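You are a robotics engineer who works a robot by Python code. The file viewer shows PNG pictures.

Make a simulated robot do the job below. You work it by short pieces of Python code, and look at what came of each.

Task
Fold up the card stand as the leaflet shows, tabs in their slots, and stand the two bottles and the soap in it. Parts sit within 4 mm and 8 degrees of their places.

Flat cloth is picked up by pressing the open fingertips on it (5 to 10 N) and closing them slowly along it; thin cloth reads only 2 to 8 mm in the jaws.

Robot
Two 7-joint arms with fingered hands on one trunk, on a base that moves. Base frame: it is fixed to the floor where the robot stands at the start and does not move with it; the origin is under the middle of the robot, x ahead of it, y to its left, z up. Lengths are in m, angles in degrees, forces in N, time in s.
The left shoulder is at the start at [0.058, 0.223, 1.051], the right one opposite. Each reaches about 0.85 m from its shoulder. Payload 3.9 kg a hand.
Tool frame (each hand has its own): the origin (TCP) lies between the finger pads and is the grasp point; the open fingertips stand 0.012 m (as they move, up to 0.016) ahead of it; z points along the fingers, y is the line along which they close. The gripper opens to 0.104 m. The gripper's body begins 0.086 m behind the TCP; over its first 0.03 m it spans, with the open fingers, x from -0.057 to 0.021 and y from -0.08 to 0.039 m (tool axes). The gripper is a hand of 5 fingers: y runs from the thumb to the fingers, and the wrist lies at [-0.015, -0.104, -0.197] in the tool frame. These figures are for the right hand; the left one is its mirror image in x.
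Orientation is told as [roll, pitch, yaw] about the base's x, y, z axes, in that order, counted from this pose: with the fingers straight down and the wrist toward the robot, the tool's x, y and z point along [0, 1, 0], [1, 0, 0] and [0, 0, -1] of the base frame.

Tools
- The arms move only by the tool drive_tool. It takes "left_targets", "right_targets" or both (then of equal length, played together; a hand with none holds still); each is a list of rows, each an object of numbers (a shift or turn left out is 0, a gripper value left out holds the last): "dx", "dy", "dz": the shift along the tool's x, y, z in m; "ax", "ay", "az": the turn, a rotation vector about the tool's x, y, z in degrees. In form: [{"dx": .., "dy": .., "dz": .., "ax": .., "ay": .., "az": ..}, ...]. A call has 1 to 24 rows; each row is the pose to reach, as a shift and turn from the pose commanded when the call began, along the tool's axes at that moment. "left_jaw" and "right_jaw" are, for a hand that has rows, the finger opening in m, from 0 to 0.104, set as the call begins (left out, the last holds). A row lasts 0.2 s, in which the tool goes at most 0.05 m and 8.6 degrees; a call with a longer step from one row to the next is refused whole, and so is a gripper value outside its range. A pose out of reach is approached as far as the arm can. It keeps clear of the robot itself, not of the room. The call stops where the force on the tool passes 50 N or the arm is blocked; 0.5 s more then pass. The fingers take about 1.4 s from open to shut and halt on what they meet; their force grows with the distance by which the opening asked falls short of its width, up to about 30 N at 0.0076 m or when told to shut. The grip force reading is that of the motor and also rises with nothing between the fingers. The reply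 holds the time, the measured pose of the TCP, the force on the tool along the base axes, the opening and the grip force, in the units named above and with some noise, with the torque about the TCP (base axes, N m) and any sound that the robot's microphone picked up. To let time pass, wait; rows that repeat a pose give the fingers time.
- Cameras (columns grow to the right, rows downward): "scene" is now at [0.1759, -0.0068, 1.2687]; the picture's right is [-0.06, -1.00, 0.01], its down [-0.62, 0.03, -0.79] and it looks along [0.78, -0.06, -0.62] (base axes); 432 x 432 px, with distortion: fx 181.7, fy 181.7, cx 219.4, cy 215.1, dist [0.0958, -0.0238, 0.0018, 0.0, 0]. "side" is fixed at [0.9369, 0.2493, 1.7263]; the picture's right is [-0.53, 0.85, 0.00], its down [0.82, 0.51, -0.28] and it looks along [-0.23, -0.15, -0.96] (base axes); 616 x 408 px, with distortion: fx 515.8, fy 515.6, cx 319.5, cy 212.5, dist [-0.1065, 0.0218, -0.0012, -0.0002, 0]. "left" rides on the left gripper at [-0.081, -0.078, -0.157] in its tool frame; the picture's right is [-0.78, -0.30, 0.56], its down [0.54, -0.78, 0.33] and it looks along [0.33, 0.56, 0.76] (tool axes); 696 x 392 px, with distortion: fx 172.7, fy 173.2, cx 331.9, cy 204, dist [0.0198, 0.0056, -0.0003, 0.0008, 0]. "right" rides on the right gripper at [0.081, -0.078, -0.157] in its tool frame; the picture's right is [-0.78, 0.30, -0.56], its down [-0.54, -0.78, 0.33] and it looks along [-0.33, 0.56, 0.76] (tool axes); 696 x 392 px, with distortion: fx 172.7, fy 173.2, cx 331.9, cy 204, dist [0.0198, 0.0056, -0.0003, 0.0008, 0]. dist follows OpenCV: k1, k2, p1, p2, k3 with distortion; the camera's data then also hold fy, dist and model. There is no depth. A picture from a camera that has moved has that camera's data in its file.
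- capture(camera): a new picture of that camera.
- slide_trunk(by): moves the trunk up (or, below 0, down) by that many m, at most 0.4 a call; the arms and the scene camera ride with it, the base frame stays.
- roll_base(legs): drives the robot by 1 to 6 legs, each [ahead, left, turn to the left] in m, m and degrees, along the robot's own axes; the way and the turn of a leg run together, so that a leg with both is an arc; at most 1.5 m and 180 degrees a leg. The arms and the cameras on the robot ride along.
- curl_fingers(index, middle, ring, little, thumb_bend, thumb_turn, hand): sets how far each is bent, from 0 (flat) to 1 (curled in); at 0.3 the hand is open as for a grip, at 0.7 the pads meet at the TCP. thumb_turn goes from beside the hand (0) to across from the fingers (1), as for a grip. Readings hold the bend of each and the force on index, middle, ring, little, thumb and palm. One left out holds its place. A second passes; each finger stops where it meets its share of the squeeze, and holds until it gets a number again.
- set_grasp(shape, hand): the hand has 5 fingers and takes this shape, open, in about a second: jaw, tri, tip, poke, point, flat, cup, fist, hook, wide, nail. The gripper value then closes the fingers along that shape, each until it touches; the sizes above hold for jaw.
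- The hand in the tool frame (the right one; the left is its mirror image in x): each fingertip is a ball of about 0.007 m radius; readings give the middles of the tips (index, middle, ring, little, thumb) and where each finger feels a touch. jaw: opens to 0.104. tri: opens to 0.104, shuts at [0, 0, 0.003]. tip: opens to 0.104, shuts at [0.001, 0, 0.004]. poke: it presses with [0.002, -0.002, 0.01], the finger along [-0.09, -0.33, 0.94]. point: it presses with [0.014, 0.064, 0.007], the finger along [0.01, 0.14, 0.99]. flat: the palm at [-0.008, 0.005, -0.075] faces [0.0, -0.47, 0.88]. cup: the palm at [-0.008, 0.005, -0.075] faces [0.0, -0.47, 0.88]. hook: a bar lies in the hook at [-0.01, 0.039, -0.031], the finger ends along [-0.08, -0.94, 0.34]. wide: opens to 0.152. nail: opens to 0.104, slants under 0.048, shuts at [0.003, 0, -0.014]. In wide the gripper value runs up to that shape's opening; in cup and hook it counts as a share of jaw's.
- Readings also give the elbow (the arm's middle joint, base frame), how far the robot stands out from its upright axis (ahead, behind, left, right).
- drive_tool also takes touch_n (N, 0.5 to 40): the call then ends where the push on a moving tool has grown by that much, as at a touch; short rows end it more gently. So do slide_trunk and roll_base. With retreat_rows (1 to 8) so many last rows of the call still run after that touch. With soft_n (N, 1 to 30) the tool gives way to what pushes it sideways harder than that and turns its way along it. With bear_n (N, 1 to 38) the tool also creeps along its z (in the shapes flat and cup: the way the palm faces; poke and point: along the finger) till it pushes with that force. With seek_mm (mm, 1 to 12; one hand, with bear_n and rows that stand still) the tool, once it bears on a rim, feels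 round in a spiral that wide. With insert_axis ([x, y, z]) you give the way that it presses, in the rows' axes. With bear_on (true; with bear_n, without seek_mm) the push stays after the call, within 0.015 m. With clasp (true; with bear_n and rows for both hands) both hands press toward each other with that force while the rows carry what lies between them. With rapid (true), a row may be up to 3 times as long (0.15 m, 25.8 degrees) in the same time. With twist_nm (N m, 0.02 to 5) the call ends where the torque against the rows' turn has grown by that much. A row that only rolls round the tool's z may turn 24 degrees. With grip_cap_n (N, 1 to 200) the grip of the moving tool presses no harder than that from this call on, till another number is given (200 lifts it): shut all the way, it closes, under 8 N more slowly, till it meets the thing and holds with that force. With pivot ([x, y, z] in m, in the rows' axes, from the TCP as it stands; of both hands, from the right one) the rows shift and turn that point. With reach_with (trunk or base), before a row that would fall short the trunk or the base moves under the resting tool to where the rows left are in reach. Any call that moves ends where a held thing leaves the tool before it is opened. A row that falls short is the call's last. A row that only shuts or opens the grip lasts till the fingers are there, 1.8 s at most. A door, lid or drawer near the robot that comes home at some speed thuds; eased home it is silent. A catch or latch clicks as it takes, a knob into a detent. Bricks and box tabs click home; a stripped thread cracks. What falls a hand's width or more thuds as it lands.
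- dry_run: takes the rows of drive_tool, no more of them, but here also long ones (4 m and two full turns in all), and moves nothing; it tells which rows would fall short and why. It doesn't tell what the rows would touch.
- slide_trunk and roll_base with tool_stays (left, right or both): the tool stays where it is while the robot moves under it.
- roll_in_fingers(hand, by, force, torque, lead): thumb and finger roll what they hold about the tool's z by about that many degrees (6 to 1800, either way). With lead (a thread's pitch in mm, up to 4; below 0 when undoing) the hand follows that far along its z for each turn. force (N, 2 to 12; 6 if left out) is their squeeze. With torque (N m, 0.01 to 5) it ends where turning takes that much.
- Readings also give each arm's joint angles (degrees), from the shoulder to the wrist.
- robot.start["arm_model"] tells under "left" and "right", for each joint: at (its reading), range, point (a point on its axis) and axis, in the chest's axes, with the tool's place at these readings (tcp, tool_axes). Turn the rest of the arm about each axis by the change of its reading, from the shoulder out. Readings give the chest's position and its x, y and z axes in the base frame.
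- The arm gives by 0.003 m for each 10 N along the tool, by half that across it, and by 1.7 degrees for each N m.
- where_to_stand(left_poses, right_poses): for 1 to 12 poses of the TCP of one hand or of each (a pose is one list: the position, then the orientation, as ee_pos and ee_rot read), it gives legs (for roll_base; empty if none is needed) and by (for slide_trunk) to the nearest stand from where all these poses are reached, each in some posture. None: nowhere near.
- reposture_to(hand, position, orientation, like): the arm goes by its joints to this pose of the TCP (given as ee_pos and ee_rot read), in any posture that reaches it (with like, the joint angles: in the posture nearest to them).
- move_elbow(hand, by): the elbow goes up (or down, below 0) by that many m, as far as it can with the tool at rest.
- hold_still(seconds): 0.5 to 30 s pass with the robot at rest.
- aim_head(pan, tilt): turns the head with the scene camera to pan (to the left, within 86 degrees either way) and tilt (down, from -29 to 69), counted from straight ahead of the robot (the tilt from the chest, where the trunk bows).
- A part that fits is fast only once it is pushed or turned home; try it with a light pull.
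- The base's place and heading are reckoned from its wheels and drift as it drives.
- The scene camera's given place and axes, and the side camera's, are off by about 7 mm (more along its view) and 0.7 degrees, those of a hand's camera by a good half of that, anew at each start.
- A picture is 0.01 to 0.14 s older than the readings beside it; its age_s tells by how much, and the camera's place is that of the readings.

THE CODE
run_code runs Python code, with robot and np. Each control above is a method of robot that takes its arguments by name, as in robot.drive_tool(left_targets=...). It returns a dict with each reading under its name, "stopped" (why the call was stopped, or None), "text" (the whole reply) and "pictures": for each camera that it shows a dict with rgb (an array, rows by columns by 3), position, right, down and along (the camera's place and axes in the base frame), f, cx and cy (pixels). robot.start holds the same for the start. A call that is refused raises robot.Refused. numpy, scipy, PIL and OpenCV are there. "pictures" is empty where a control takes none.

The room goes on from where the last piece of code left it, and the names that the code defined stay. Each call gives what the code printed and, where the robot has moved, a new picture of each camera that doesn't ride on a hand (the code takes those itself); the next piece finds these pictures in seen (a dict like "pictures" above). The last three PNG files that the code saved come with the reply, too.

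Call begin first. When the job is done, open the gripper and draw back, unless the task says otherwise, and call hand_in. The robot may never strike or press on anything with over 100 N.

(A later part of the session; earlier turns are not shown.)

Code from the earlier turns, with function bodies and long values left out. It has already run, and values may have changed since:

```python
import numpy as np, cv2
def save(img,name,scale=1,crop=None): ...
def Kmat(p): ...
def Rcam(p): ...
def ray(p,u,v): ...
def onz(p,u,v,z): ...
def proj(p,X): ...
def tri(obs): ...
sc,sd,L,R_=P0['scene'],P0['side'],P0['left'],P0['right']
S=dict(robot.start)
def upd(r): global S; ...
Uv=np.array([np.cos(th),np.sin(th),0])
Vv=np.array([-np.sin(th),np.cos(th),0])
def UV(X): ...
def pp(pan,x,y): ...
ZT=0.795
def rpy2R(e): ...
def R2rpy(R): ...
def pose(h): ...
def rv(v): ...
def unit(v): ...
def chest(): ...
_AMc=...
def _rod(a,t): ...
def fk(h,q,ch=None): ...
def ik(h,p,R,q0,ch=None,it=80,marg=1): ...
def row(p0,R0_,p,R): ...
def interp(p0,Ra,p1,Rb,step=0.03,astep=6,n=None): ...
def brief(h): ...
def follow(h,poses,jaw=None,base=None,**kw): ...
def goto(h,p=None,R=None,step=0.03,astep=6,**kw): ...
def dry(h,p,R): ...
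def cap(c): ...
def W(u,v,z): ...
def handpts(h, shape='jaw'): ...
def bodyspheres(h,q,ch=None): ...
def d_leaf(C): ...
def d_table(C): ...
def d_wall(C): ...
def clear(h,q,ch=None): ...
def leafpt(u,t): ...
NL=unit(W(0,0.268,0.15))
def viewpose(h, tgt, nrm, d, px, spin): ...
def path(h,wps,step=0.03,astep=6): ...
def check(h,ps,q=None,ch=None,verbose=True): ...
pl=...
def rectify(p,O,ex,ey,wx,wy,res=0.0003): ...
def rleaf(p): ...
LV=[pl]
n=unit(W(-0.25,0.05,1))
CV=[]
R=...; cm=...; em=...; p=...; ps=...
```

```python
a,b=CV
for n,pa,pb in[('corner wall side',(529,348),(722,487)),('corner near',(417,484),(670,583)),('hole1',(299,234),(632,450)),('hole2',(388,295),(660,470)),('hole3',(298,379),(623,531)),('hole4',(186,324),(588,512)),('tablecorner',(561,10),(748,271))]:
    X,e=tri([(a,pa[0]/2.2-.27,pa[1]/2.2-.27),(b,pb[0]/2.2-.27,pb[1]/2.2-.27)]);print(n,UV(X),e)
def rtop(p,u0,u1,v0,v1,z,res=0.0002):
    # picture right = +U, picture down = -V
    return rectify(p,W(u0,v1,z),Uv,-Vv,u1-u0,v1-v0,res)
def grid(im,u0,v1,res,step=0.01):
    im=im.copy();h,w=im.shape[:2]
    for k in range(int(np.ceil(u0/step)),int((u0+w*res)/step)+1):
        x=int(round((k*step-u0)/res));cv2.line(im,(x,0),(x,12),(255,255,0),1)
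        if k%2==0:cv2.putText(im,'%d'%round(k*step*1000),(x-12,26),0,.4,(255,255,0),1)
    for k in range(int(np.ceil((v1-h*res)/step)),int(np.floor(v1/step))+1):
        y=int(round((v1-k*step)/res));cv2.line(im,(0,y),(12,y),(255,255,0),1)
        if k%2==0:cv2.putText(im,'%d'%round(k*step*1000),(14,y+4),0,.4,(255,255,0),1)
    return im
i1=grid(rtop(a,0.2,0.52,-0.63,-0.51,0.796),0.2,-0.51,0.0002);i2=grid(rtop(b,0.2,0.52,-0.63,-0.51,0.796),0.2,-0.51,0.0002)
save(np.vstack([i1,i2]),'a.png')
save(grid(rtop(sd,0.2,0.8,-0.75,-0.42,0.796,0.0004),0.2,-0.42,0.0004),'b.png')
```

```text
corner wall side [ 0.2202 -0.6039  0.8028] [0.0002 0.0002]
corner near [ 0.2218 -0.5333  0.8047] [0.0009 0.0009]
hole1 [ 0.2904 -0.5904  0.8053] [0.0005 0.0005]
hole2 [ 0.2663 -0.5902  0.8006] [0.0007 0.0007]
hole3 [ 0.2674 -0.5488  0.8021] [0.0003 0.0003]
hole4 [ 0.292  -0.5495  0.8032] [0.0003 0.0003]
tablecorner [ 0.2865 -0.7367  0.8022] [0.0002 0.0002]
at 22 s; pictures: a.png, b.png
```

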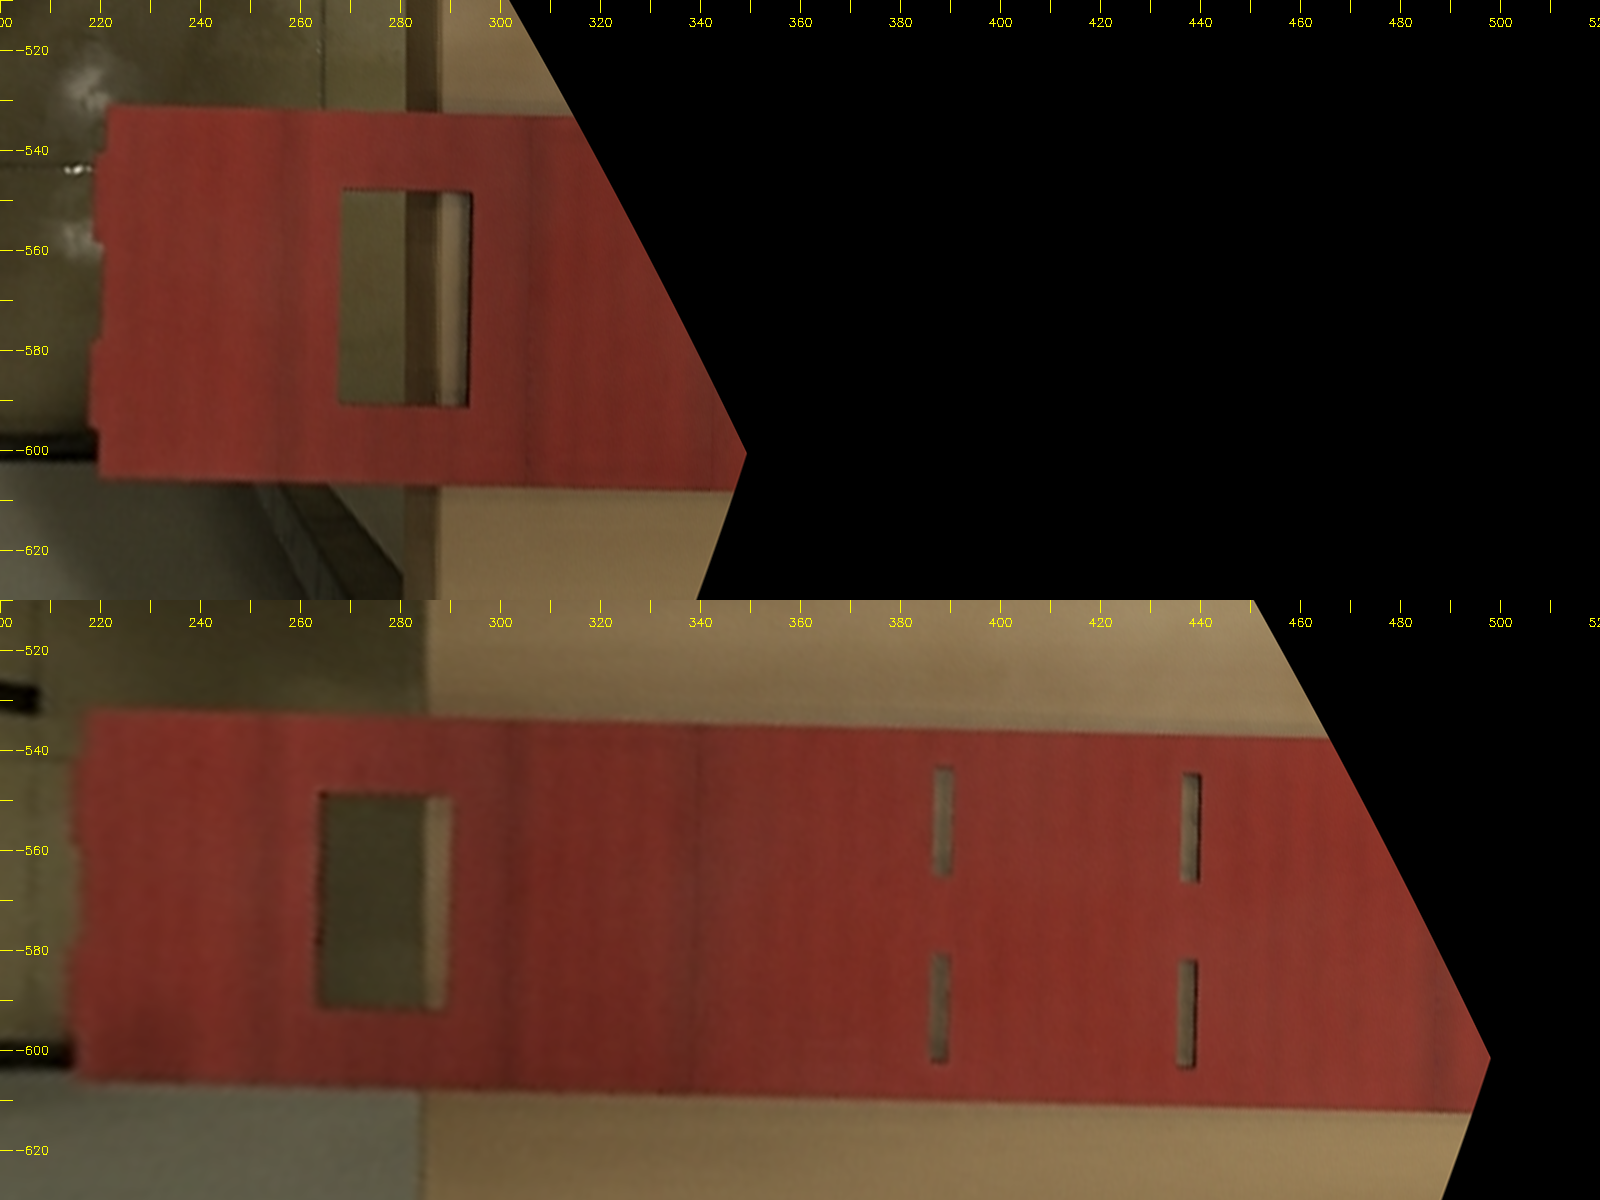

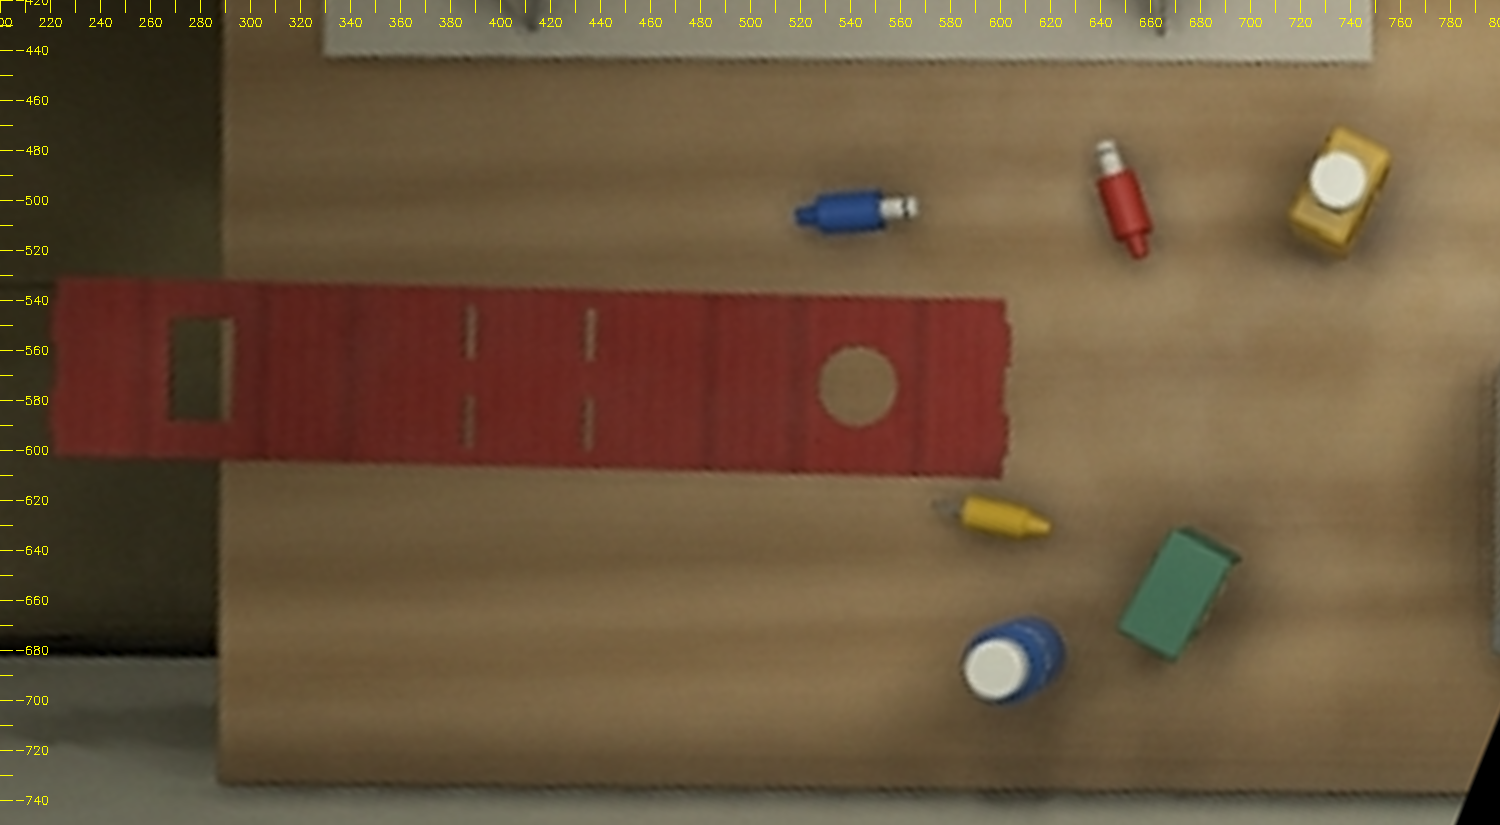

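```python
def Rtool(z,y):
    z=unit(z);y=np.array(y,float);y=unit(y-(y@z)*z);return np.array([np.cross(y,z),y,z]).T
for n,pa,pb in[('led',(506,703),(575,705)),('tube',(488,745),(565,743)),('darkcorner',(883,742),(912,743)),('darkleg foot',(646,582),(678,592)),('darkleg joint',(783,650),(793,650))]:
    X,e=tri([(a,pa[0]/2.2-.27,pa[1]/2.2-.27),(b,pb[0]/2.2-.27,pb[1]/2.2-.27)]);print(n,X,UV(X),e)
for pa in[(430,588),(500,607),(540,660),(547,750),(520,850),(330,602),(200,660),(120,740),(20,850)]:
    print(onz(a,pa[0]/2.2,pa[1]/2.2,0.15))
ZT=0.80
rng=np.random.default_rng(0)
def iks(h,p,R,n=12,ch=None,marg=2):
    out=[];rg=_AMc[h][5]
    for k in range(n):
        q0=S[h+'_joint angles'] if k==0 else rng.uniform(rg[:,0]*.7,rg[:,1]*.7)
        q,e=ik(h,p,R,q0,ch,marg=marg)
        if e<1e-3:out.append((clear(h,q,ch),q))
    return out
for ys in(1,-1):
    for ang in(0,-20,-45,-70,-90):
        R=Rtool(W(np.cos(np.radians(ang)),np.sin(np.radians(ang)),0),[0,0,ys])
        o=iks('right',W(0.235,-0.555,0.80),R,6)
        print(ys,ang,[(c.round(2).tolist(),q.round().tolist()) for c,q in o[:2]])
```

```text
led [ 0.0875 -0.195   0.2557] [-0.1076 -0.1847  0.2557] [0.0002 0.0002]
tube [ 0.0657 -0.1641  0.3083] [-0.0952 -0.149   0.3083] [0.0008 0.0008]
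darkcorner [ 0.1294 -0.6035  0.7234] [-0.4154 -0.4566  0.7234] [0.0008 0.0008]
darkleg foot [ 0.0894 -0.5838 -0.0319] [-0.4226 -0.4125 -0.0319] [0.0001 0.0001]
darkleg joint [-0.8937 -1.7423 -0.6364] [-1.937  -0.2875 -0.6364] [0.003 0.003]
[ 0.2828 -0.1012  0.15  ]
[ 0.2131 -0.2028  0.15  ]
[ 0.0765 -0.2672  0.15  ]
[-0.1258 -0.2726  0.15  ]
[-0.3075 -0.2167  0.15  ]
[0.2974 0.0173 0.15  ]
[0.2579 0.1351 0.15  ]
[0.1826 0.1936 0.15  ]
[0.0931 0.2518 0.15  ]
1 0 [([0.24, 0.04, 0.1], [45.0, 34.0, -58.0, 61.0, -154.0, -68.0, -148.0]), ([0.2, 0.04, 0.12], [56.0, -21.0, 82.0, 61.0, 65.0, -112.0, -106.0])]
1 -20 [([0.24, 0.04, 0.14], [62.0, 40.0, -101.0, 76.0, -103.0, -76.0, 169.0]), ([0.24, 0.04, 0.14], [25.0, 24.0, -29.0, 76.0, 14.0, 49.0, 19.0])]
1 -45 [([0.19, 0.04, 0.15], [76.0, 29.0, -126.0, 84.0, -67.0, -102.0, 141.0]), ([0.19, 0.04, 0.15], [53.0, 35.0, -89.0, 84.0, -91.0, -80.0, 137.0])]
1 -70 [([0.13, 0.0, 0.16], [69.0, 20.0, -116.0, 80.0, -58.0, -113.0, 120.0]), ([0.13, 0.0, 0.16], [16.0, -3.0, -19.0, 80.0, 35.0, 51.0, -48.0])]
1 -90 [([0.11, -0.06, 0.17], [56.0, 12.0, -92.0, 68.0, -70.0, -113.0, 104.0]), ([0.11, -0.06, 0.17], [20.0, -17.0, -12.0, 69.0, 30.0, 66.0, -60.0])]
-1 0 [([0.24, 0.04, 0.07], [55.0, 51.0, -56.0, 100.0, 81.0, -40.0, 158.0]), ([0.24, 0.04, 0.07], [41.0, 42.0, -33.0, 100.0, -107.0, 55.0, -26.0])]
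-1 -20 [([0.24, 0.04, 0.13], [27.0, 20.0, -14.0, 111.0, 37.0, -69.0, 170.0]), ([0.24, 0.04, 0.13], [94.0, 52.0, -112.0, 111.0, 24.0, -28.0, -113.0])]
-1 -45 [([0.17, 0.03, 0.17], [20.0, -14.0, -4.0, 115.0, -5.0, -74.0, 170.0]), ([0.17, 0.03, 0.17], [20.0, -21.0, 1.0, 115.0, -8.0, -73.0, 162.0])]
-1 -70 [([0.09, 0.01, 0.17], [22.0, -20.0, -14.0, 107.0, 142.0, 73.0, 21.0]), ([0.1, 0.01, 0.17], [84.0, 27.0, -99.0, 107.0, -161.0, 90.0, 104.0])]
-1 -90 [([0.03, -0.0, 0.17], [106.0, 7.0, -126.0, 93.0, 51.0, -87.0, -46.0]), ([0.04, -0.0, 0.17], [78.0, 16.0, -90.0, 93.0, -160.0, 106.0, 108.0])]
at 22 s; pictures: none, as the robot has not moved
```

```python
def hdir(a): return W(np.cos(np.radians(a)),np.sin(np.radians(a)),0)
Rp=Rtool(hdir(-45),[0,0,1])
ps=path('right',[(W(0.10,-0.54,0.88),None)]);check('right',ps);follow('right',ps);brief('right')
pt=W(0.13,-0.48,0.83)
qg,e=ik('right',pt,Rp,[25,24,-29,86,14,49,0]);print(qg.round(),e)
q0=np.array(S['right_joint angles'])
for t in np.linspace(0,1,9):
    q=q0+(qg-q0)*t;p,R,pts,_=fk('right',q);print(UV(p),clear('right',q),UV(pts[3]))
ps=path('right',[(pt,Rp)]);check('right',ps)
print(dry('right',pt,Rp))
```

```text
check right err 0.0 clear leaf/table/wall [0.0884 0.0691 0.081 ] q [ 101.   42.  -84.   98.   75. -111.   87.]
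right t 23.7 UV [ 0.0998 -0.5409  0.8802] rot [-14.6, 19.1, -40.9] F [-0.1, -1.0, -0.1] w 0.1036 ff 0.2 [0.0, 0.0, 0.0, 0.0, 0.0, 0.1] q [112.1, 41.7, -97.6, 99.2, 82.0, -103.2, 88.9] elb [-0.1661 -0.4995  1.0994] stop None
[ -7.  17. -14. 112.  24.  37. -15.] 4.494833704253875e-06
[ 0.0998 -0.5396  0.8819] [0.1288 0.1895 0.1144] [-0.165  -0.5006  1.1011]
[ 0.1886 -0.4952  0.824 ] [0.074  0.0638 0.1473] [-0.1443 -0.5051  1.0376]
[ 0.2645 -0.4401  0.7955] [ 0.0558 -0.0286  0.1776] [-0.1337 -0.4954  0.9696]
[ 0.3207 -0.3949  0.7967] [ 0.0743 -0.0239  0.2024] [-0.134  -0.4706  0.9022]
[ 0.3511 -0.3767  0.8169] [ 0.0799 -0.0181  0.2419] [-0.1451 -0.4311  0.8406]
[ 0.3492 -0.3909  0.8395] [ 0.0784 -0.0126  0.2559] [-0.1658 -0.3783  0.7899]
[ 0.31   -0.4274  0.8497] [ 0.0995 -0.0128  0.2367] [-0.1943 -0.3149  0.7544]
[ 0.2339 -0.4647  0.8436] [0.158  0.0482 0.2197] [-0.2279 -0.2445  0.7377]
[ 0.13 -0.48  0.83] [0.2367 0.1496 0.2292] [-0.2636 -0.1714  0.7418]
check right err 0.0001 clear leaf/table/wall [0.112  0.1496 0.1179] q [  80.   41. -139.  112.  -78. -115.  128.]
every row is in reach
right fingertips at the last pose, as now bent (base frame): [[0.467, -0.167, 0.888], [0.471, -0.183, 0.889], [0.47, -0.201, 0.889], [0.454, -0.219, 0.887], [0.467, -0.173, 0.771]]
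at 24 s; pictures: scene, side
```

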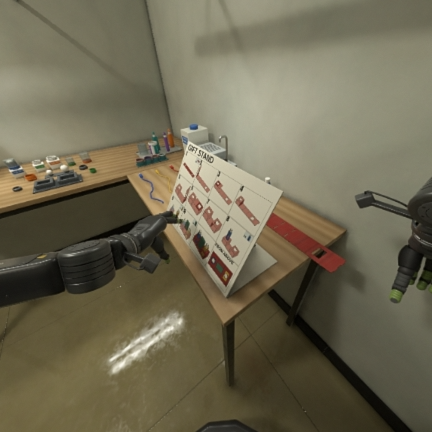

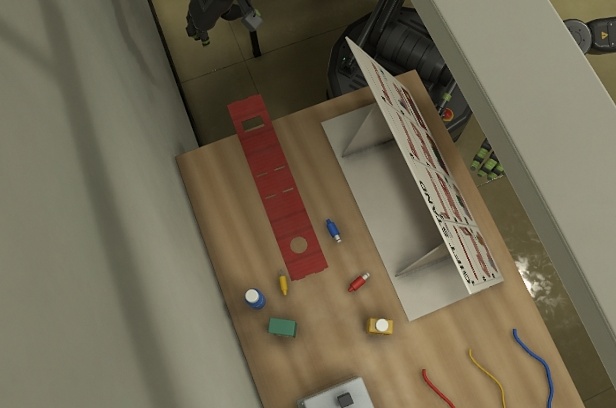

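```python
DK=dict(u=-0.37,v0=-0.47,z=0.77)
def d_dark(C):
    u=C@Uv;v=C@Vv;z=C[:,2]
    a=np.stack([u-DK['u'],DK['v0']-v,z-DK['z']],1);return np.where((a<0).all(1),a.max(1),np.linalg.norm(np.maximum(a,0),axis=1))
def d_self(C,ch=None):
    cp,cR=ch if ch is not None else chest()
    c=(C-cp)@cR
    a=np.stack([np.abs(c[:,0]+0.02)-0.13,np.abs(c[:,1])-0.12,c[:,2]-0.32],1)
    return np.where((a<0).all(1),a.max(1),np.linalg.norm(np.maximum(a,0),axis=1))
def clear(h,q,ch=None):
    C,r=bodyspheres(h,q,ch)
    m=np.ones(len(r),bool);m[16:19]=False
    return np.array([(d_leaf(C)-r).min(),(d_table(C)-r).min(),(d_wall(C)-r).min(),(d_dark(C)-r).min(),(d_self(C[m],ch)-r[m]).min()+0.03])
def check(h,ps,q=None,ch=None,verbose=True):
    q=S[h+'_joint angles'] if q is None else q;cm=np.ones(5)*9;em=0
    for p,R in ps:
        q,e=ik(h,p,R,q,ch,marg=0);cm=np.minimum(cm,clear(h,q,ch));em=max(em,e)
    if verbose:print('check',h,'err',round(em,4),'clear leaf/table/wall/dark/self',cm,'q',q.round())
    return em,cm,q
def segclear(h,qa,qb,n=10):
    c=9;dev=0;pa=fk(h,qa)[0];pb=fk(h,qb)[0]
    for t in np.linspace(0,1,n):
        q=qa+(qb-qa)*t;c=min(c,clear(h,q).min());p=fk(h,q)[0]
        dev=max(dev,np.linalg.norm(p-(pa+(pb-pa)*t))-0.17,min(pa[2],pb[2])-0.04-p[2])
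    return c,dev
def planvia(h,qg,N=400,want=0.08):
    q0=np.array(S[h+'_joint angles'],float);qg=np.array(qg,float);rg=_AMc[h][5]
    c,dev=segclear(h,q0,qg,16)
    if c>=want and dev<=0: return [qg],c
    def sc(v):
        c1,d1=segclear(h,q0,v,8);c2,d2=segclear(h,v,qg,8)
        return min(c1,c2,want)-2*max(d1,d2,0)-1e-4*(np.linalg.norm(v-q0)+np.linalg.norm(v-qg))
    best=(q0+qg)/2;bs=sc(best)
    for k in range(N):
        v=np.clip(best+rng.normal(0,25*(1-k/N)+3,7),rg[:,0]+5,rg[:,1]-5);s=sc(v)
        if s>bs:best,bs=v,s
    print(segclear(h,q0,best,20),segclear(h,best,qg,20),best.round())
    return [best,qg],min(segclear(h,q0,best,20)[0],segclear(h,best,qg,20)[0])
def repost(h,q):
    p,R,_,_=fk(h,q)
    r=upd(robot.reposture_to(hand=h,position=[float(x) for x in p],orientation=[float(x) for x in R2rpy(R)],like=[float(x) for x in q]));brief(h);return r
qg,e=ik('right',pt,Rp,[10,35,-35,110,14,49,0]);print(qg.round(),e,clear('right',qg))
vias,c=planvia('right',qg);print(c)
```

```text
[ -6.  19. -16. 112.  29.  39. -19.] 0.00018773406732039378 [0.2367 0.1497 0.2293 0.0339 0.1451]
(np.float64(0.03502181753864485), 0) (np.float64(0.03300666186437405), 0) [ 69.  37. -54. 114.  58. -47.  40.]
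0.03300666186437405
at 24 s; pictures: none, as the robot has not moved
```

```python
pt=W(0.16,-0.50,0.85)
qg,e=ik('right',pt,Rp,[15,35,-40,100,34,49,0]);print(qg.round(),e,clear('right',qg))
vias,c=planvia('right',qg,want=0.09);print(c)
if c>0.04:
    for q in vias: r=repost('right',q)
    save(cap('right')['rgb'],'a.png',2)
```

```text
[  2.  23. -22. 111.  42.  37. -31.] 6.115576033789107e-06 [0.2116 0.1196 0.2092 0.0476 0.1574]
(np.float64(0.05200126892959674), 0) (np.float64(0.04755009971996993), 0) [ 67.  34. -43. 105.  66. -19.  23.]
0.04755009971996993
right t 28.4 UV [ 0.3406 -0.4724  1.079 ] rot [44.7, -58.7, 18.0] F [0.0, 0.1, -0.2] w 0.1036 ff 0.1 [0.0, 0.1, 0.1, 0.0, 0.1, 0.0] q [99.3, 45.6, -87.9, 105.4, -58.6, -12.7, 170.0] elb [-0.1829 -0.5011  1.0487] stop None
Traceback (most recent call last):
  File "code17", line 6, in <module>
    for q in vias: r=repost('right',q)
                     ~~~~~~^^^^^^^^^^^
  File "code16", line 42, in repost
    r=upd(robot.reposture_to(hand=h,position=[float(x) for x in p],orientation=[float(x) for x in R2rpy(R)],like=[float(x) for x in q]));brief(h);return r
          ~~~~~~~~~~~~~~~~~~^^^^^^^^^^^^^^^^^^^^^^^^^^^^^^^^^^^^^^^^^^^^^^^^^^^^^^^^^^^^^^^^^^^^^^^^^^^^^^^^^^^^^^^^^^^^^^^^^^^^^^^^^^^
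Refused: it found no way there; nothing moved
at 28 s; pictures: scene, side
```

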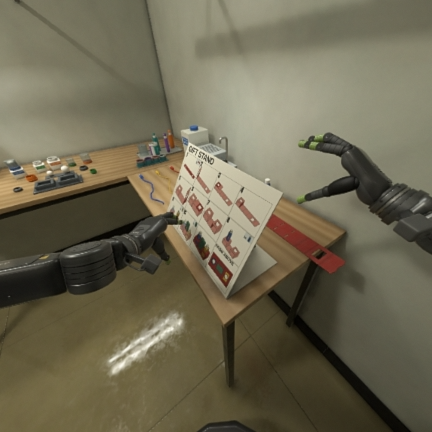

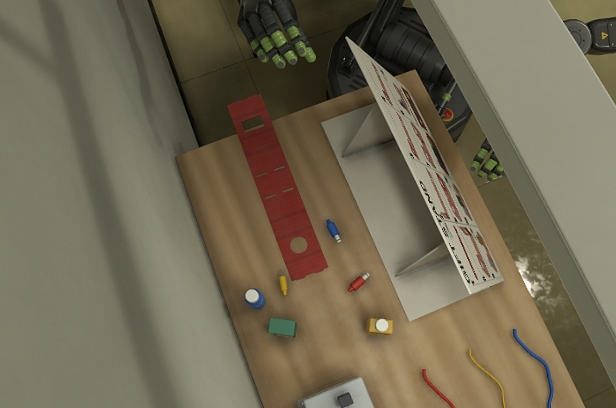

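```python
p,R=pose('right')
print(dry('right',W(0.27,-0.53,0.98),R))
ps=path('right',[(W(0.27,-0.53,1.0),None)]);em,cm,q=check('right',ps)
follow('right',ps);brief('right')
r=upd(robot.move_elbow(hand='right',by=-0.15));brief('right');print(r['text'][:300])
print(dry('right',pt,Rp))
```

```text
every row is in reach
right fingertips at the last pose, as now bent (base frame): [[0.613, -0.074, 1.033], [0.627, -0.081, 1.027], [0.639, -0.093, 1.022], [0.643, -0.117, 1.022], [0.559, -0.097, 0.931]]
check right err 0.0002 clear leaf/table/wall/dark/self [0.0756 0.1452 0.1242 0.1221 0.234 ] q [ 49.  40. -31. 101. -63.  21. 147.]
right t 29.9 UV [ 0.2699 -0.529   1.0026] rot [44.8, -58.5, 18.3] F [0.3, 1.0, -0.3] w 0.1036 ff 0.1 [0.0, 0.0, 0.0, 0.0, 0.0, 0.1] q [51.5, 42.3, -34.0, 101.6, -58.1, 19.6, 144.1] elb [-0.2174 -0.4469  0.8771] stop None
right t 31.3 UV [ 0.2702 -0.5289  1.0012] rot [44.9, -58.6, 18.2] F [-0.5, 0.1, 0.1] w 0.1036 ff 0.0 [0.0, 0.0, 0.0, 0.0, 0.0, 0.0] q [41.3, 11.2, 0.8, 101.7, -96.0, 53.7, 157.2] elb [-0.0916 -0.3646  0.7858] stop None
clock: 31.3
left_ee_pos: [0.4687, 0.3059, 0.8831]
left_ee_rot: [-9.1, -27.8, 6.5]
left_wrist_force: [0.0, -0.1, -0.1]
left_wrist_torque: [0.02, 0.02, -0.01]
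left_grip_width: 0.1037
left_finger_force: 0.2
left_shape: jaw
left_bend: [0.3, 0.3, 0.3, 0.3, 0.3, 0.97]
left_finger forces: [0.0, 0.1, 0.0, 0
every row is in reach
right fingertips at the last pose, as now bent (base frame): [[0.502, -0.155, 0.909], [0.506, -0.172, 0.91], [0.504, -0.189, 0.91], [0.488, -0.207, 0.908], [0.502, -0.161, 0.792]]
at 31 s; pictures: scene, side
```

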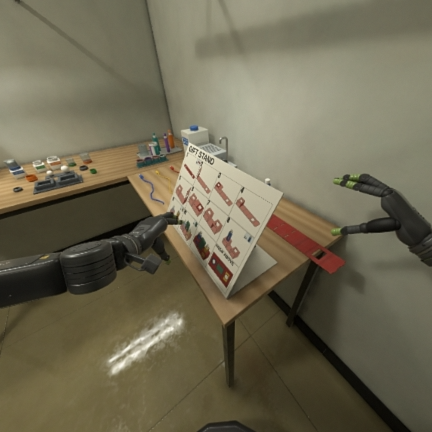

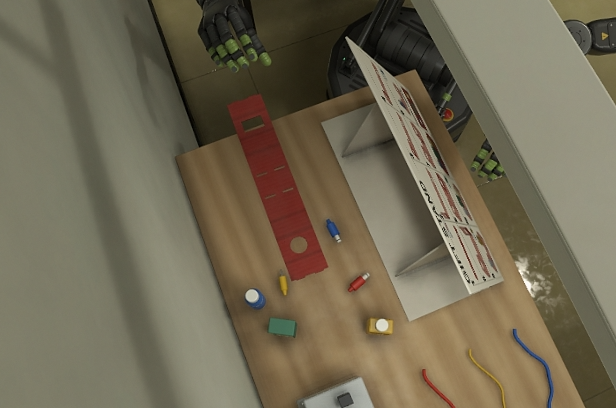

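```python
ps=path('right',[(W(0.17,-0.51,0.93),Rp),(W(0.165,-0.505,0.82),Rp)]);em,cm,q=check('right',ps)
if em<0.003 and cm.min()>0.04:
    follow('right',ps);brief('right')
    r=upd(robot.set_grasp(shape='tri',hand='right'));print(S['right_fingertips'])
    c=cap('right');save(c['rgb'],'a.png',2)
```

```text
check right err 0.0002 clear leaf/table/wall/dark/self [ 0.1356  0.113   0.1336  0.1629 -0.0554] q [  1. -23.  19. 103. -52.  49.  43.]
at 31 s; pictures: none, as the robot has not moved
```

```python
r=upd(robot.move_elbow(hand='right',by=0.04));brief('right')
ps=path('right',[(W(0.17,-0.51,0.93),Rp),(W(0.165,-0.505,0.82),Rp)]);em,cm,q=check('right',ps)
n=len(ps)
em,cm,q=check('right',ps[:n//2])
if em<0.003 and cm.min()>0.03:
    follow('right',ps[:n//2]);brief('right')
    em,cm,q=check('right',ps[n//2:])
```

```text
right t 32.3 UV [ 0.2697 -0.5294  1.0022] rot [44.6, -58.5, 18.5] F [0.1, 0.2, -0.2] w 0.1036 ff 0.0 [0.0, 0.1, 0.0, 0.1, 0.1, 0.1] q [44.0, 29.2, -16.6, 101.7, -81.0, 34.2, 156.5] elb [-0.1681 -0.4165  0.8233] stop None
check right err 0.0001 clear leaf/table/wall/dark/self [0.1361 0.113  0.1331 0.0561 0.1282] q [   3.   22.  -24.  103. -142.  -42.  154.]
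check right err 0.0001 clear leaf/table/wall/dark/self [0.1361 0.123  0.1331 0.0934 0.1499] q [  15.   20.  -10.  122. -123.    6.  156.]
right t 34.4 UV [ 0.206  -0.5164  0.9556] rot [27.3, -78.2, 1.0] F [0.4, -0.1, -0.4] w 0.1036 ff 0.1 [0.0, 0.0, 0.1, 0.1, 0.1, 0.0] q [14.2, 16.6, -7.2, 122.5, -115.5, 9.4, 145.8] elb [-0.1945 -0.2646  0.7401] stop None
check right err 0.0002 clear leaf/table/wall/dark/self [0.1689 0.113  0.1792 0.0474 0.1417] q [   5.   25.  -28.  103. -136.  -45.  149.]
at 34 s; pictures: scene, side
```

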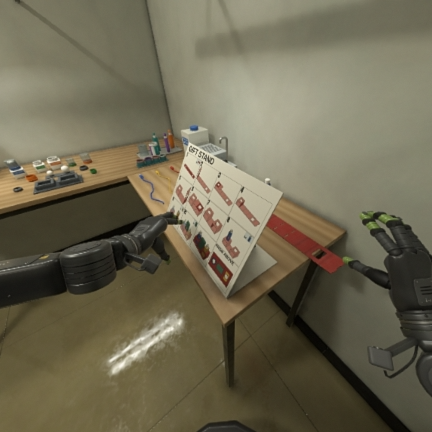

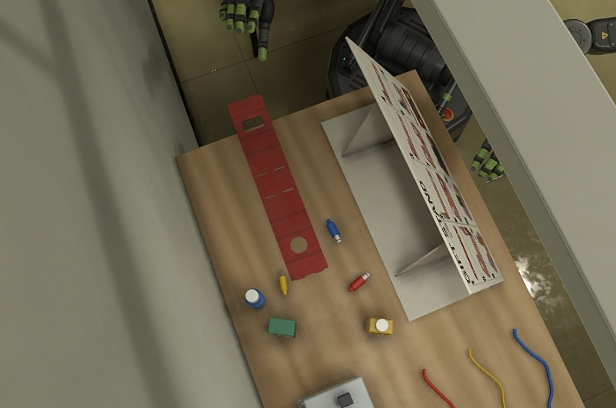

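```python
follow('right',ps[n//2:]);brief('right')
r=upd(robot.set_grasp(shape='tri',hand='right'));print(S['right_fingertips'])
c=cap('right');save(c['rgb'],'a.png',2.2);CV.append(c)
r=upd(robot.aim_head(pan=-15,tilt=40))
```

```text
right t 36.3 UV [ 0.1646 -0.504   0.8213] rot [142.8, -89.6, -133.3] F [0.3, -0.6, -0.3] w 0.1036 ff 0.1 [0.0, 0.0, 0.1, 0.1, 0.1, 0.0] q [5.4, 25.4, -28.0, 103.3, -135.6, -45.0, 149.3] elb [-0.2583 -0.2483  0.7488] stop None
[[0.0084, 0.0582, 0.0027], [-0.0087, 0.0586, 0.0041], [-0.0259, -0.0075, -0.0528], [-0.0361, -0.0087, -0.0573], [0.0002, -0.0592, 0.0022]]
at 39 s; pictures: scene, side, a.png
```

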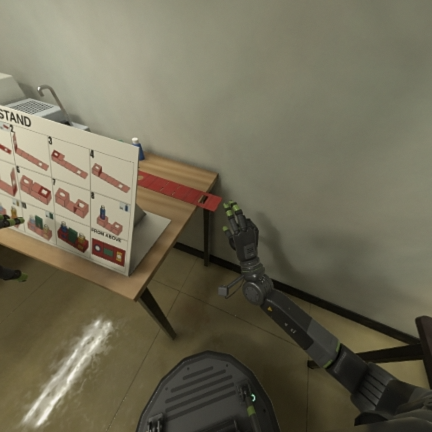

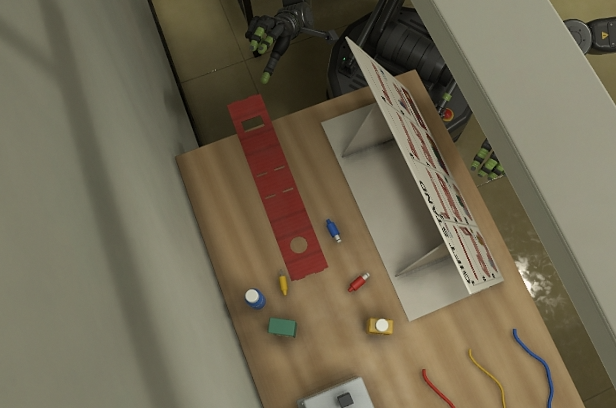

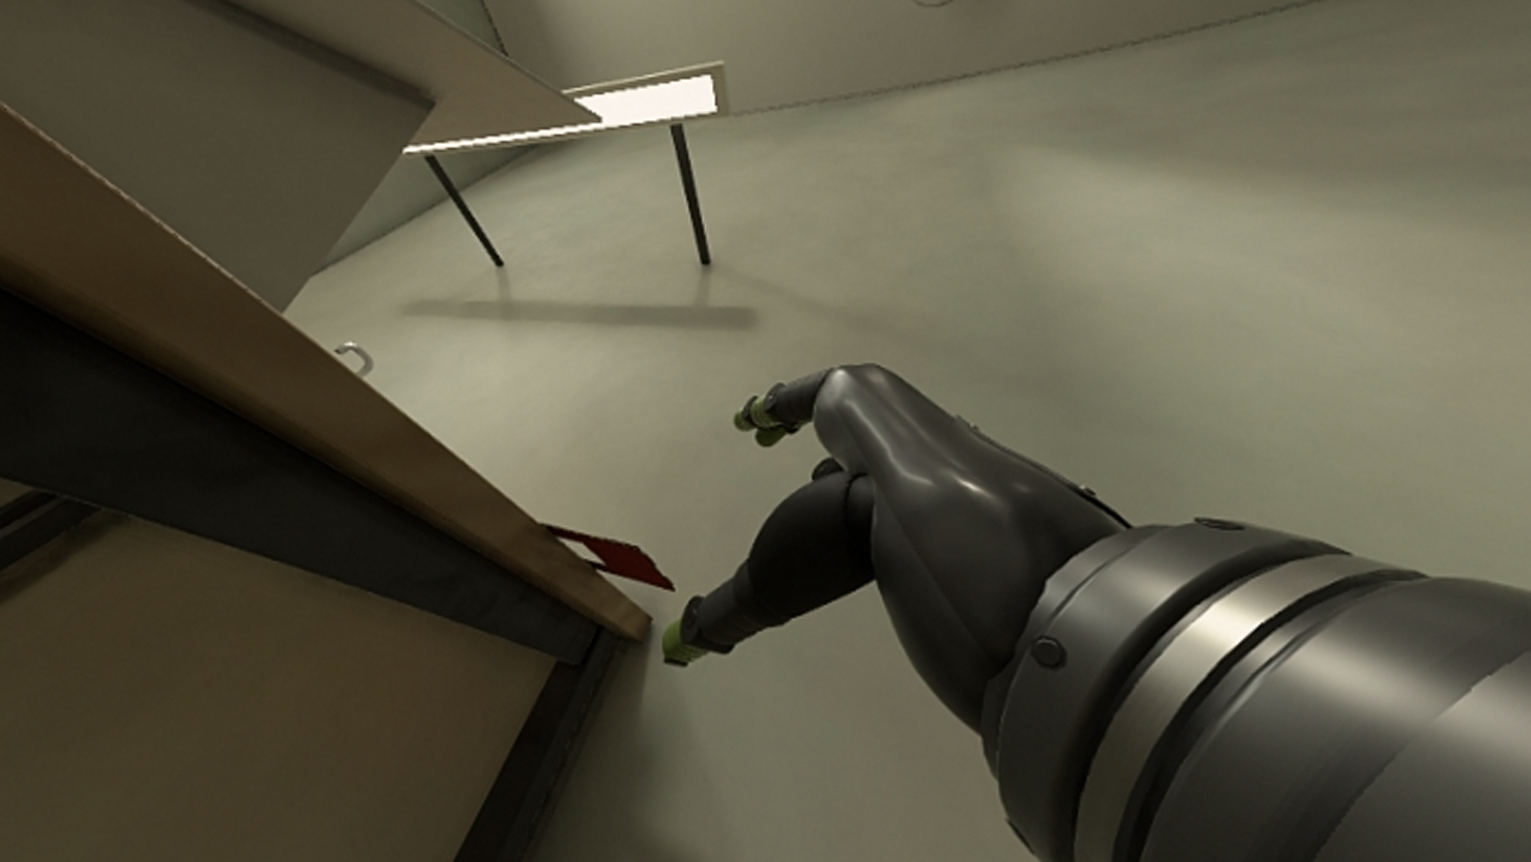

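```python
def tipsW(h):
    p,R=pose(h);return p+np.array(S[h+'_fingertips'])@R.T
def zoom(p,box,sc,pts=None,rad=None,gain=1.0):
    x0,y0,x1,y1=box
    im=p['rgb'][y0:y1,x0:x1]
    if gain!=1: im=(255*(im/255.)**(1/gain)).astype(np.uint8)
    im=cv2.resize(im,None,fx=sc,fy=sc,interpolation=cv2.INTER_CUBIC)
    for x in range((x0+9)//10*10,x1,10):
        X=int((x-x0+.5)*sc);cv2.line(im,(X,0),(X,8),(255,255,0),1)
        if x%20==0:cv2.putText(im,str(x),(X-12,20),0,.4,(255,255,0),1)
    for y in range((y0+9)//10*10,y1,10):
        Y=int((y-y0+.5)*sc);cv2.line(im,(0,Y),(8,Y),(255,255,0),1)
        if y%20==0:cv2.putText(im,str(y),(10,Y+4),0,.4,(255,255,0),1)
    if pts is not None:
        pts=np.atleast_2d(pts)
        for X,uv in zip(pts,proj(p,pts)):
            c=(int((uv[0]-x0+.5)*sc),int((uv[1]-y0+.5)*sc))
            if abs(c[0])>5000 or abs(c[1])>5000:continue
            cv2.circle(im,c,2,(0,255,255),-1)
            if rad: cv2.circle(im,c,int(rad*p['f']/((X-p['position'])@p['along'])*sc),(0,255,255),1)
    return im
save(zoom(c,(230,160,390,320),7,tipsW('right'),0.007,1.5),'a.png')
for n,pa,pb,pc in[('corner wall side',(529,348),(722,487),(675,590)),('corner near',(417,484),(670,583),(639,546)),('tablecorner',(561,10),(748,271),(652,620))]:
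    X,e=tri([(a,pa[0]/2.2-.27,pa[1]/2.2-.27),(b,pb[0]/2.2-.27,pb[1]/2.2-.27),(c,pc[0]/2.2-.27,pc[1]/2.2-.27)]);print(n,UV(X),e)
```

```text
corner wall side [ 0.2201 -0.6038  0.8042] [0.0004 0.0009 0.001 ]
corner near [ 0.222  -0.5334  0.8061] [0.0009 0.001  0.0004]
tablecorner [ 0.2859 -0.7378  0.8013] [0.001  0.0001 0.0011]
at 39 s; pictures: a.png
```

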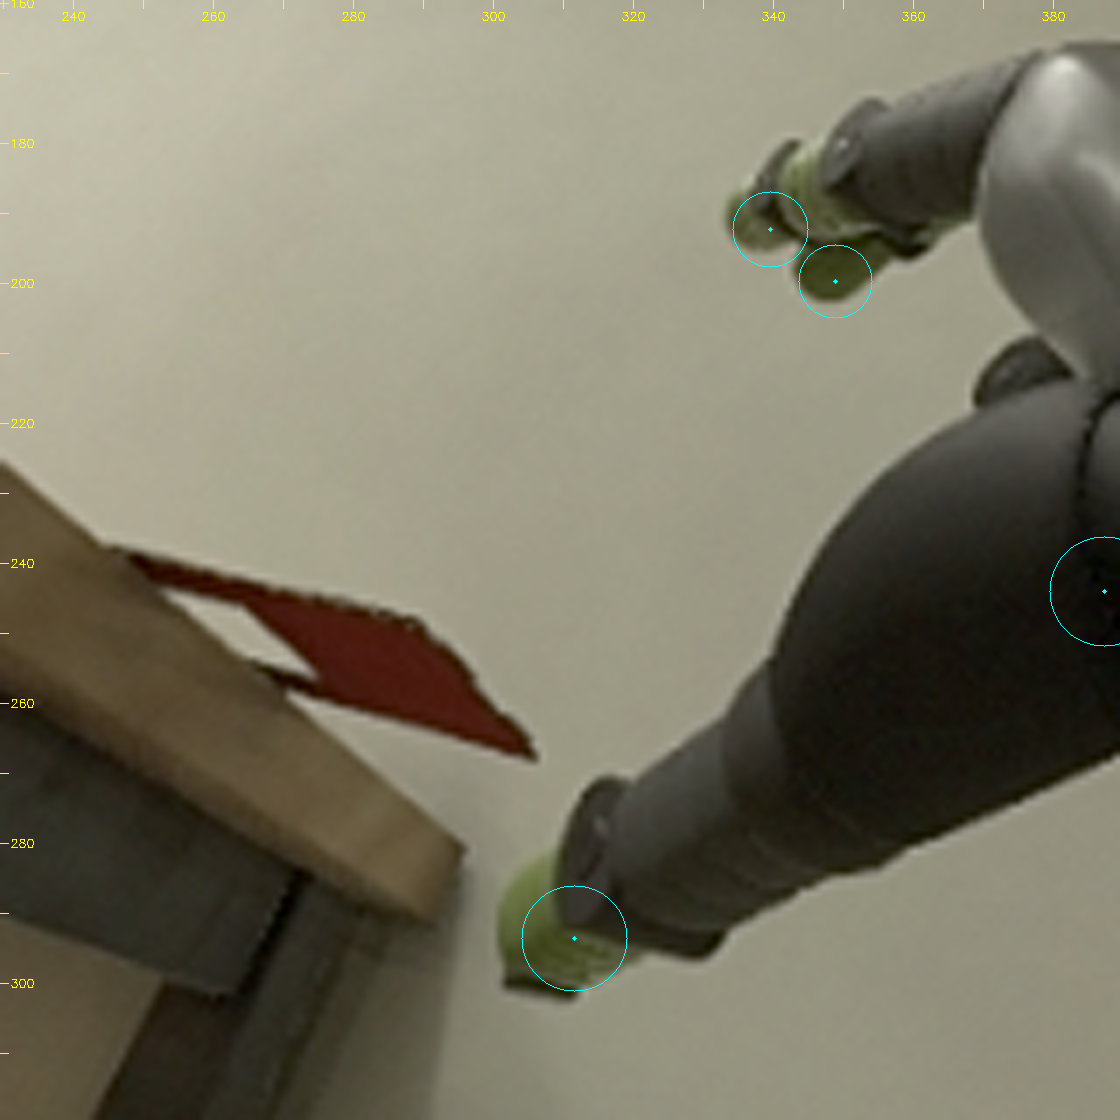

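```python
ps=path('right',[(W(0.19,-0.52,0.84),Rp),(W(0.235,-0.562,0.84),Rp)],step=0.015);em,cm,q=check('right',ps)
follow('right',ps);brief('right')
c0=cap('right')
goto('right',W(0.235,-0.562,0.875),Rp,step=0.005,touch_n=5);brief('right')
c1=cap('right')
save(np.vstack([zoom(c0,(120,180,400,330),5,None,None,1.5),zoom(c1,(120,180,400,330),5,None,None,1.5)]),'a.png')
```

```text
check right err 0.0 clear leaf/table/wall/dark/self [0.1757 0.0446 0.1472 0.0545 0.142 ] q [  20.   19.  -29.   91. -135.  -40.  150.]
right t 41.4 UV [ 0.2362 -0.5642  0.8386] rot [135.7, -89.9, -126.5] F [0.4, -0.1, 0.4] w 0.1021 ff 0.1 [0.0, 0.1, 0.0, 0.1, 0.1, 0.0] q [20.4, 19.1, -29.9, 90.9, -133.9, -40.3, 149.2] elb [-0.1829 -0.2951  0.7461] stop None
right t 43.3 UV [ 0.2348 -0.5619  0.874 ] rot [144.3, -89.9, -135.3] F [0.1, 0.3, 0.4] w 0.1021 ff 0.0 [0.0, 0.0, 0.0, 0.0, 0.0, 0.0] q [19.7, 18.2, -26.4, 97.8, -131.3, -33.4, 144.8] elb [-0.1823 -0.2903  0.7455] stop None
at 43 s; pictures: scene, side, a.png
```

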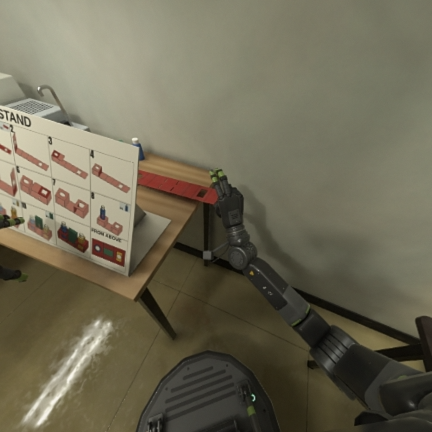

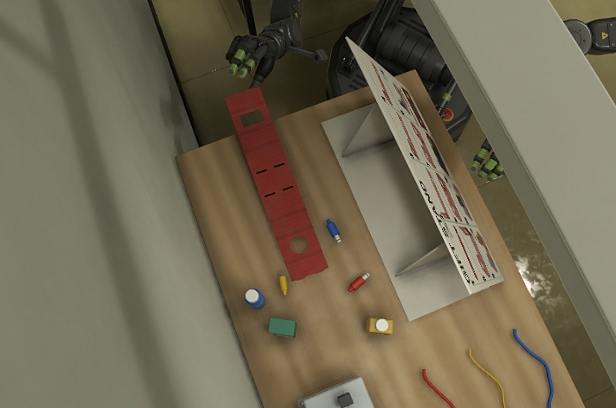

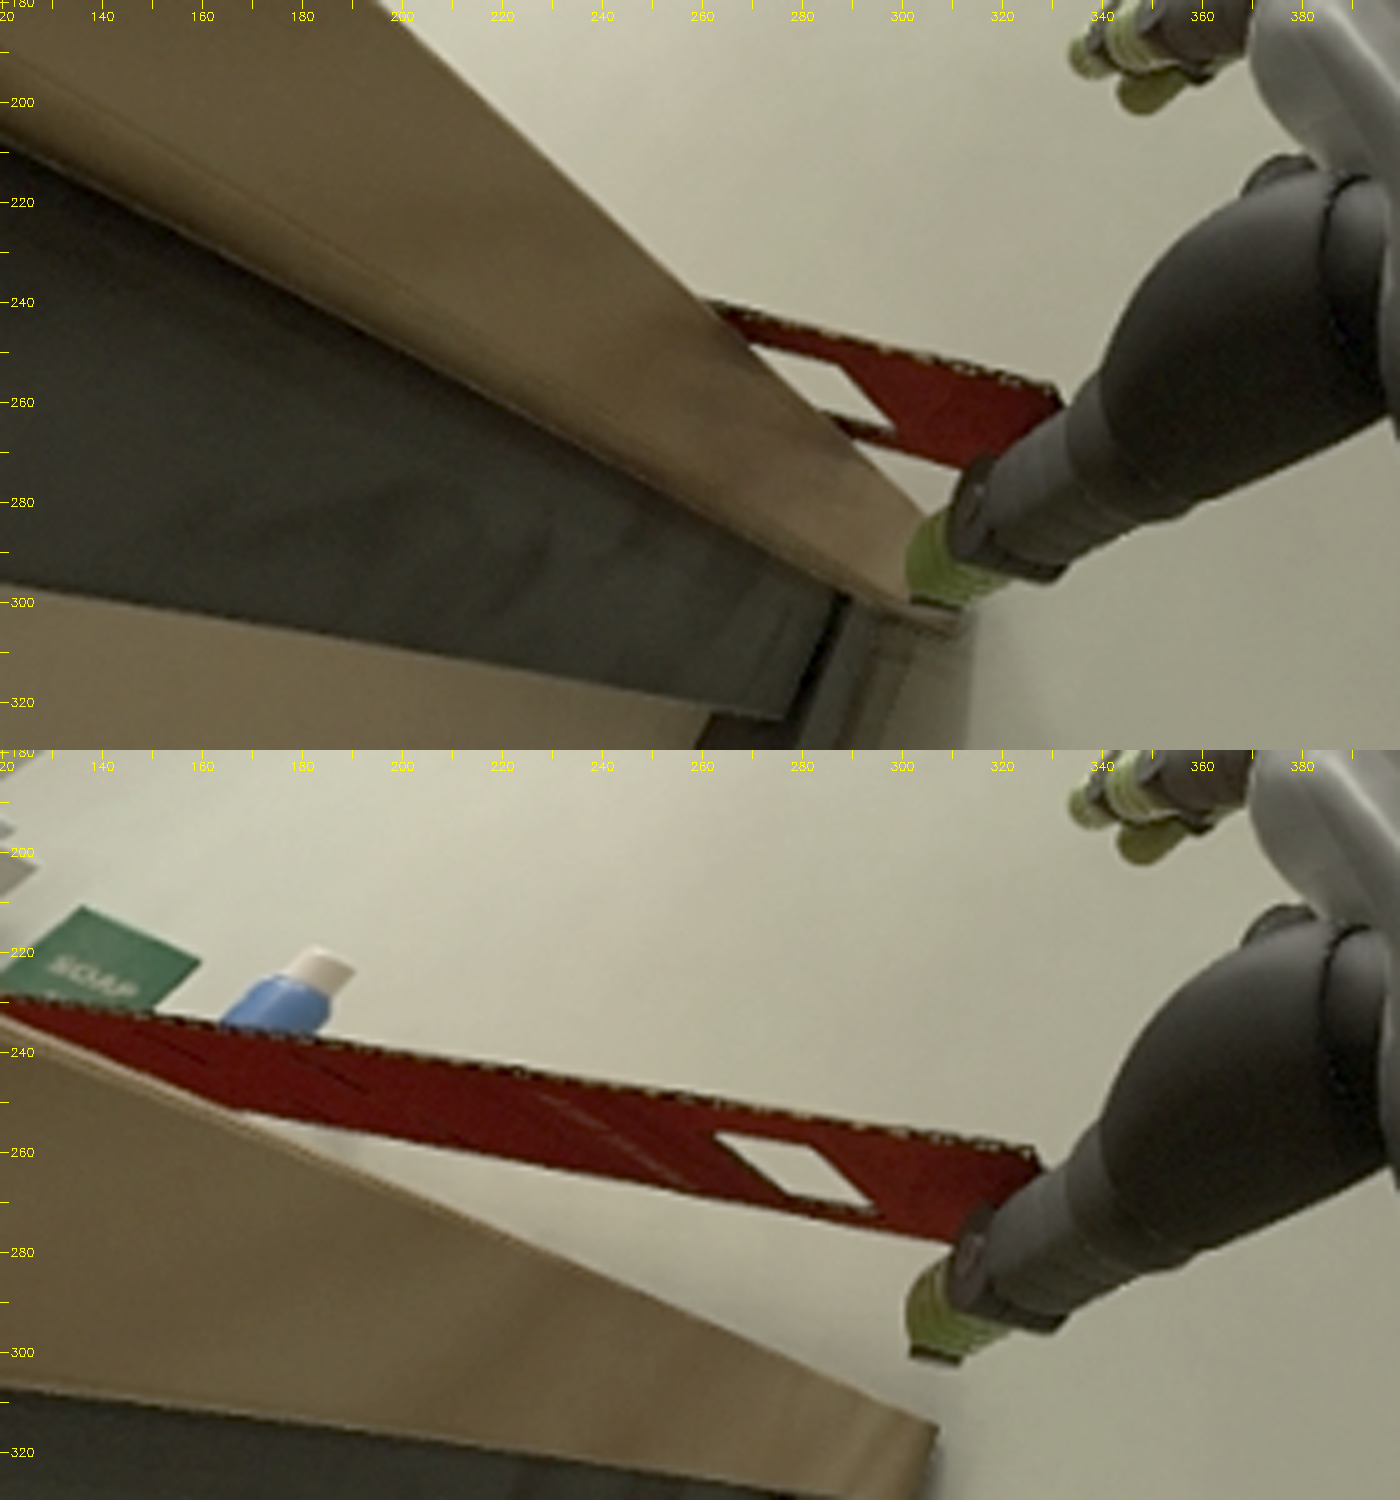

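```python
goto('right',W(0.235,-0.562,0.835),Rp,step=0.004);brief('right')
goto('right',W(0.17,-0.50,0.835),Rp,step=0.015);brief('right')
c2=cap('right')
tips={}
for w in(0.04,0.02,0.0):
    r=upd(robot.drive_tool(right_targets=[{}]*3,right_jaw=w,grip_cap_n=10));print(w,S['right_grip_width'],S['right_finger_force'],S['right_fingertips'],S['right_bend'])
c3=cap('right')
save(zoom(c3,(230,160,440,320),7,tipsW('right'),0.007,1.5),'a.png')
s=cap('side');save(grid(rtop(s,0.1,0.7,-0.75,-0.42,0.803,0.0004),0.1,-0.42,0.0004),'b.png')
```

```text
right t 45.9 UV [ 0.2349 -0.5619  0.8359] rot [152.4, -89.9, -142.9] F [-0.1, -0.5, -0.5] w 0.1021 ff 0.0 [0.0, 0.0, 0.0, 0.0, 0.0, 0.1] q [20.6, 20.1, -31.0, 91.0, -132.9, -41.1, 149.0] elb [-0.1877 -0.2988  0.7505] stop None
right t 47.7 UV [ 0.1695 -0.4992  0.8355] rot [-33.7, -89.6, 43.2] F [0.0, -0.4, 0.1] w 0.1021 ff 0.0 [0.0, 0.0, 0.0, 0.1, 0.0, 0.0] q [5.5, 26.3, -28.9, 106.8, -131.7, -42.9, 144.5] elb [-0.2618 -0.2532  0.7529] stop None
0.04 0.0399 0.1 [[0.009, 0.0271, 0.0034], [-0.008, 0.0266, 0.0044], [-0.0249, -0.0077, -0.0551], [-0.0357, -0.0075, -0.0622], [0.0003, -0.0278, 0.0033]] [0.54, 0.55, 0.95, 0.96, 0.54, 1.0]
0.02 0.021 0.2 [[0.0085, 0.0162, 0.0039], [-0.0076, 0.0163, 0.0043], [-0.0249, -0.0077, -0.0551], [-0.0362, -0.0086, -0.0621], [0.0005, -0.0159, 0.0015]] [0.63, 0.63, 0.95, 0.96, 0.61, 1.0]
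0.0 0.0 10.1 [[0.0076, 0.0018, 0.0041], [-0.0073, 0.0016, 0.0027], [-0.0258, -0.0061, -0.0601], [-0.0361, -0.0084, -0.0666], [-0.0003, -0.0052, 0.0025]] [0.71, 0.71, 0.98, 0.99, 0.7, 1.0]
at 53 s; pictures: scene, side, a.png, b.png
```

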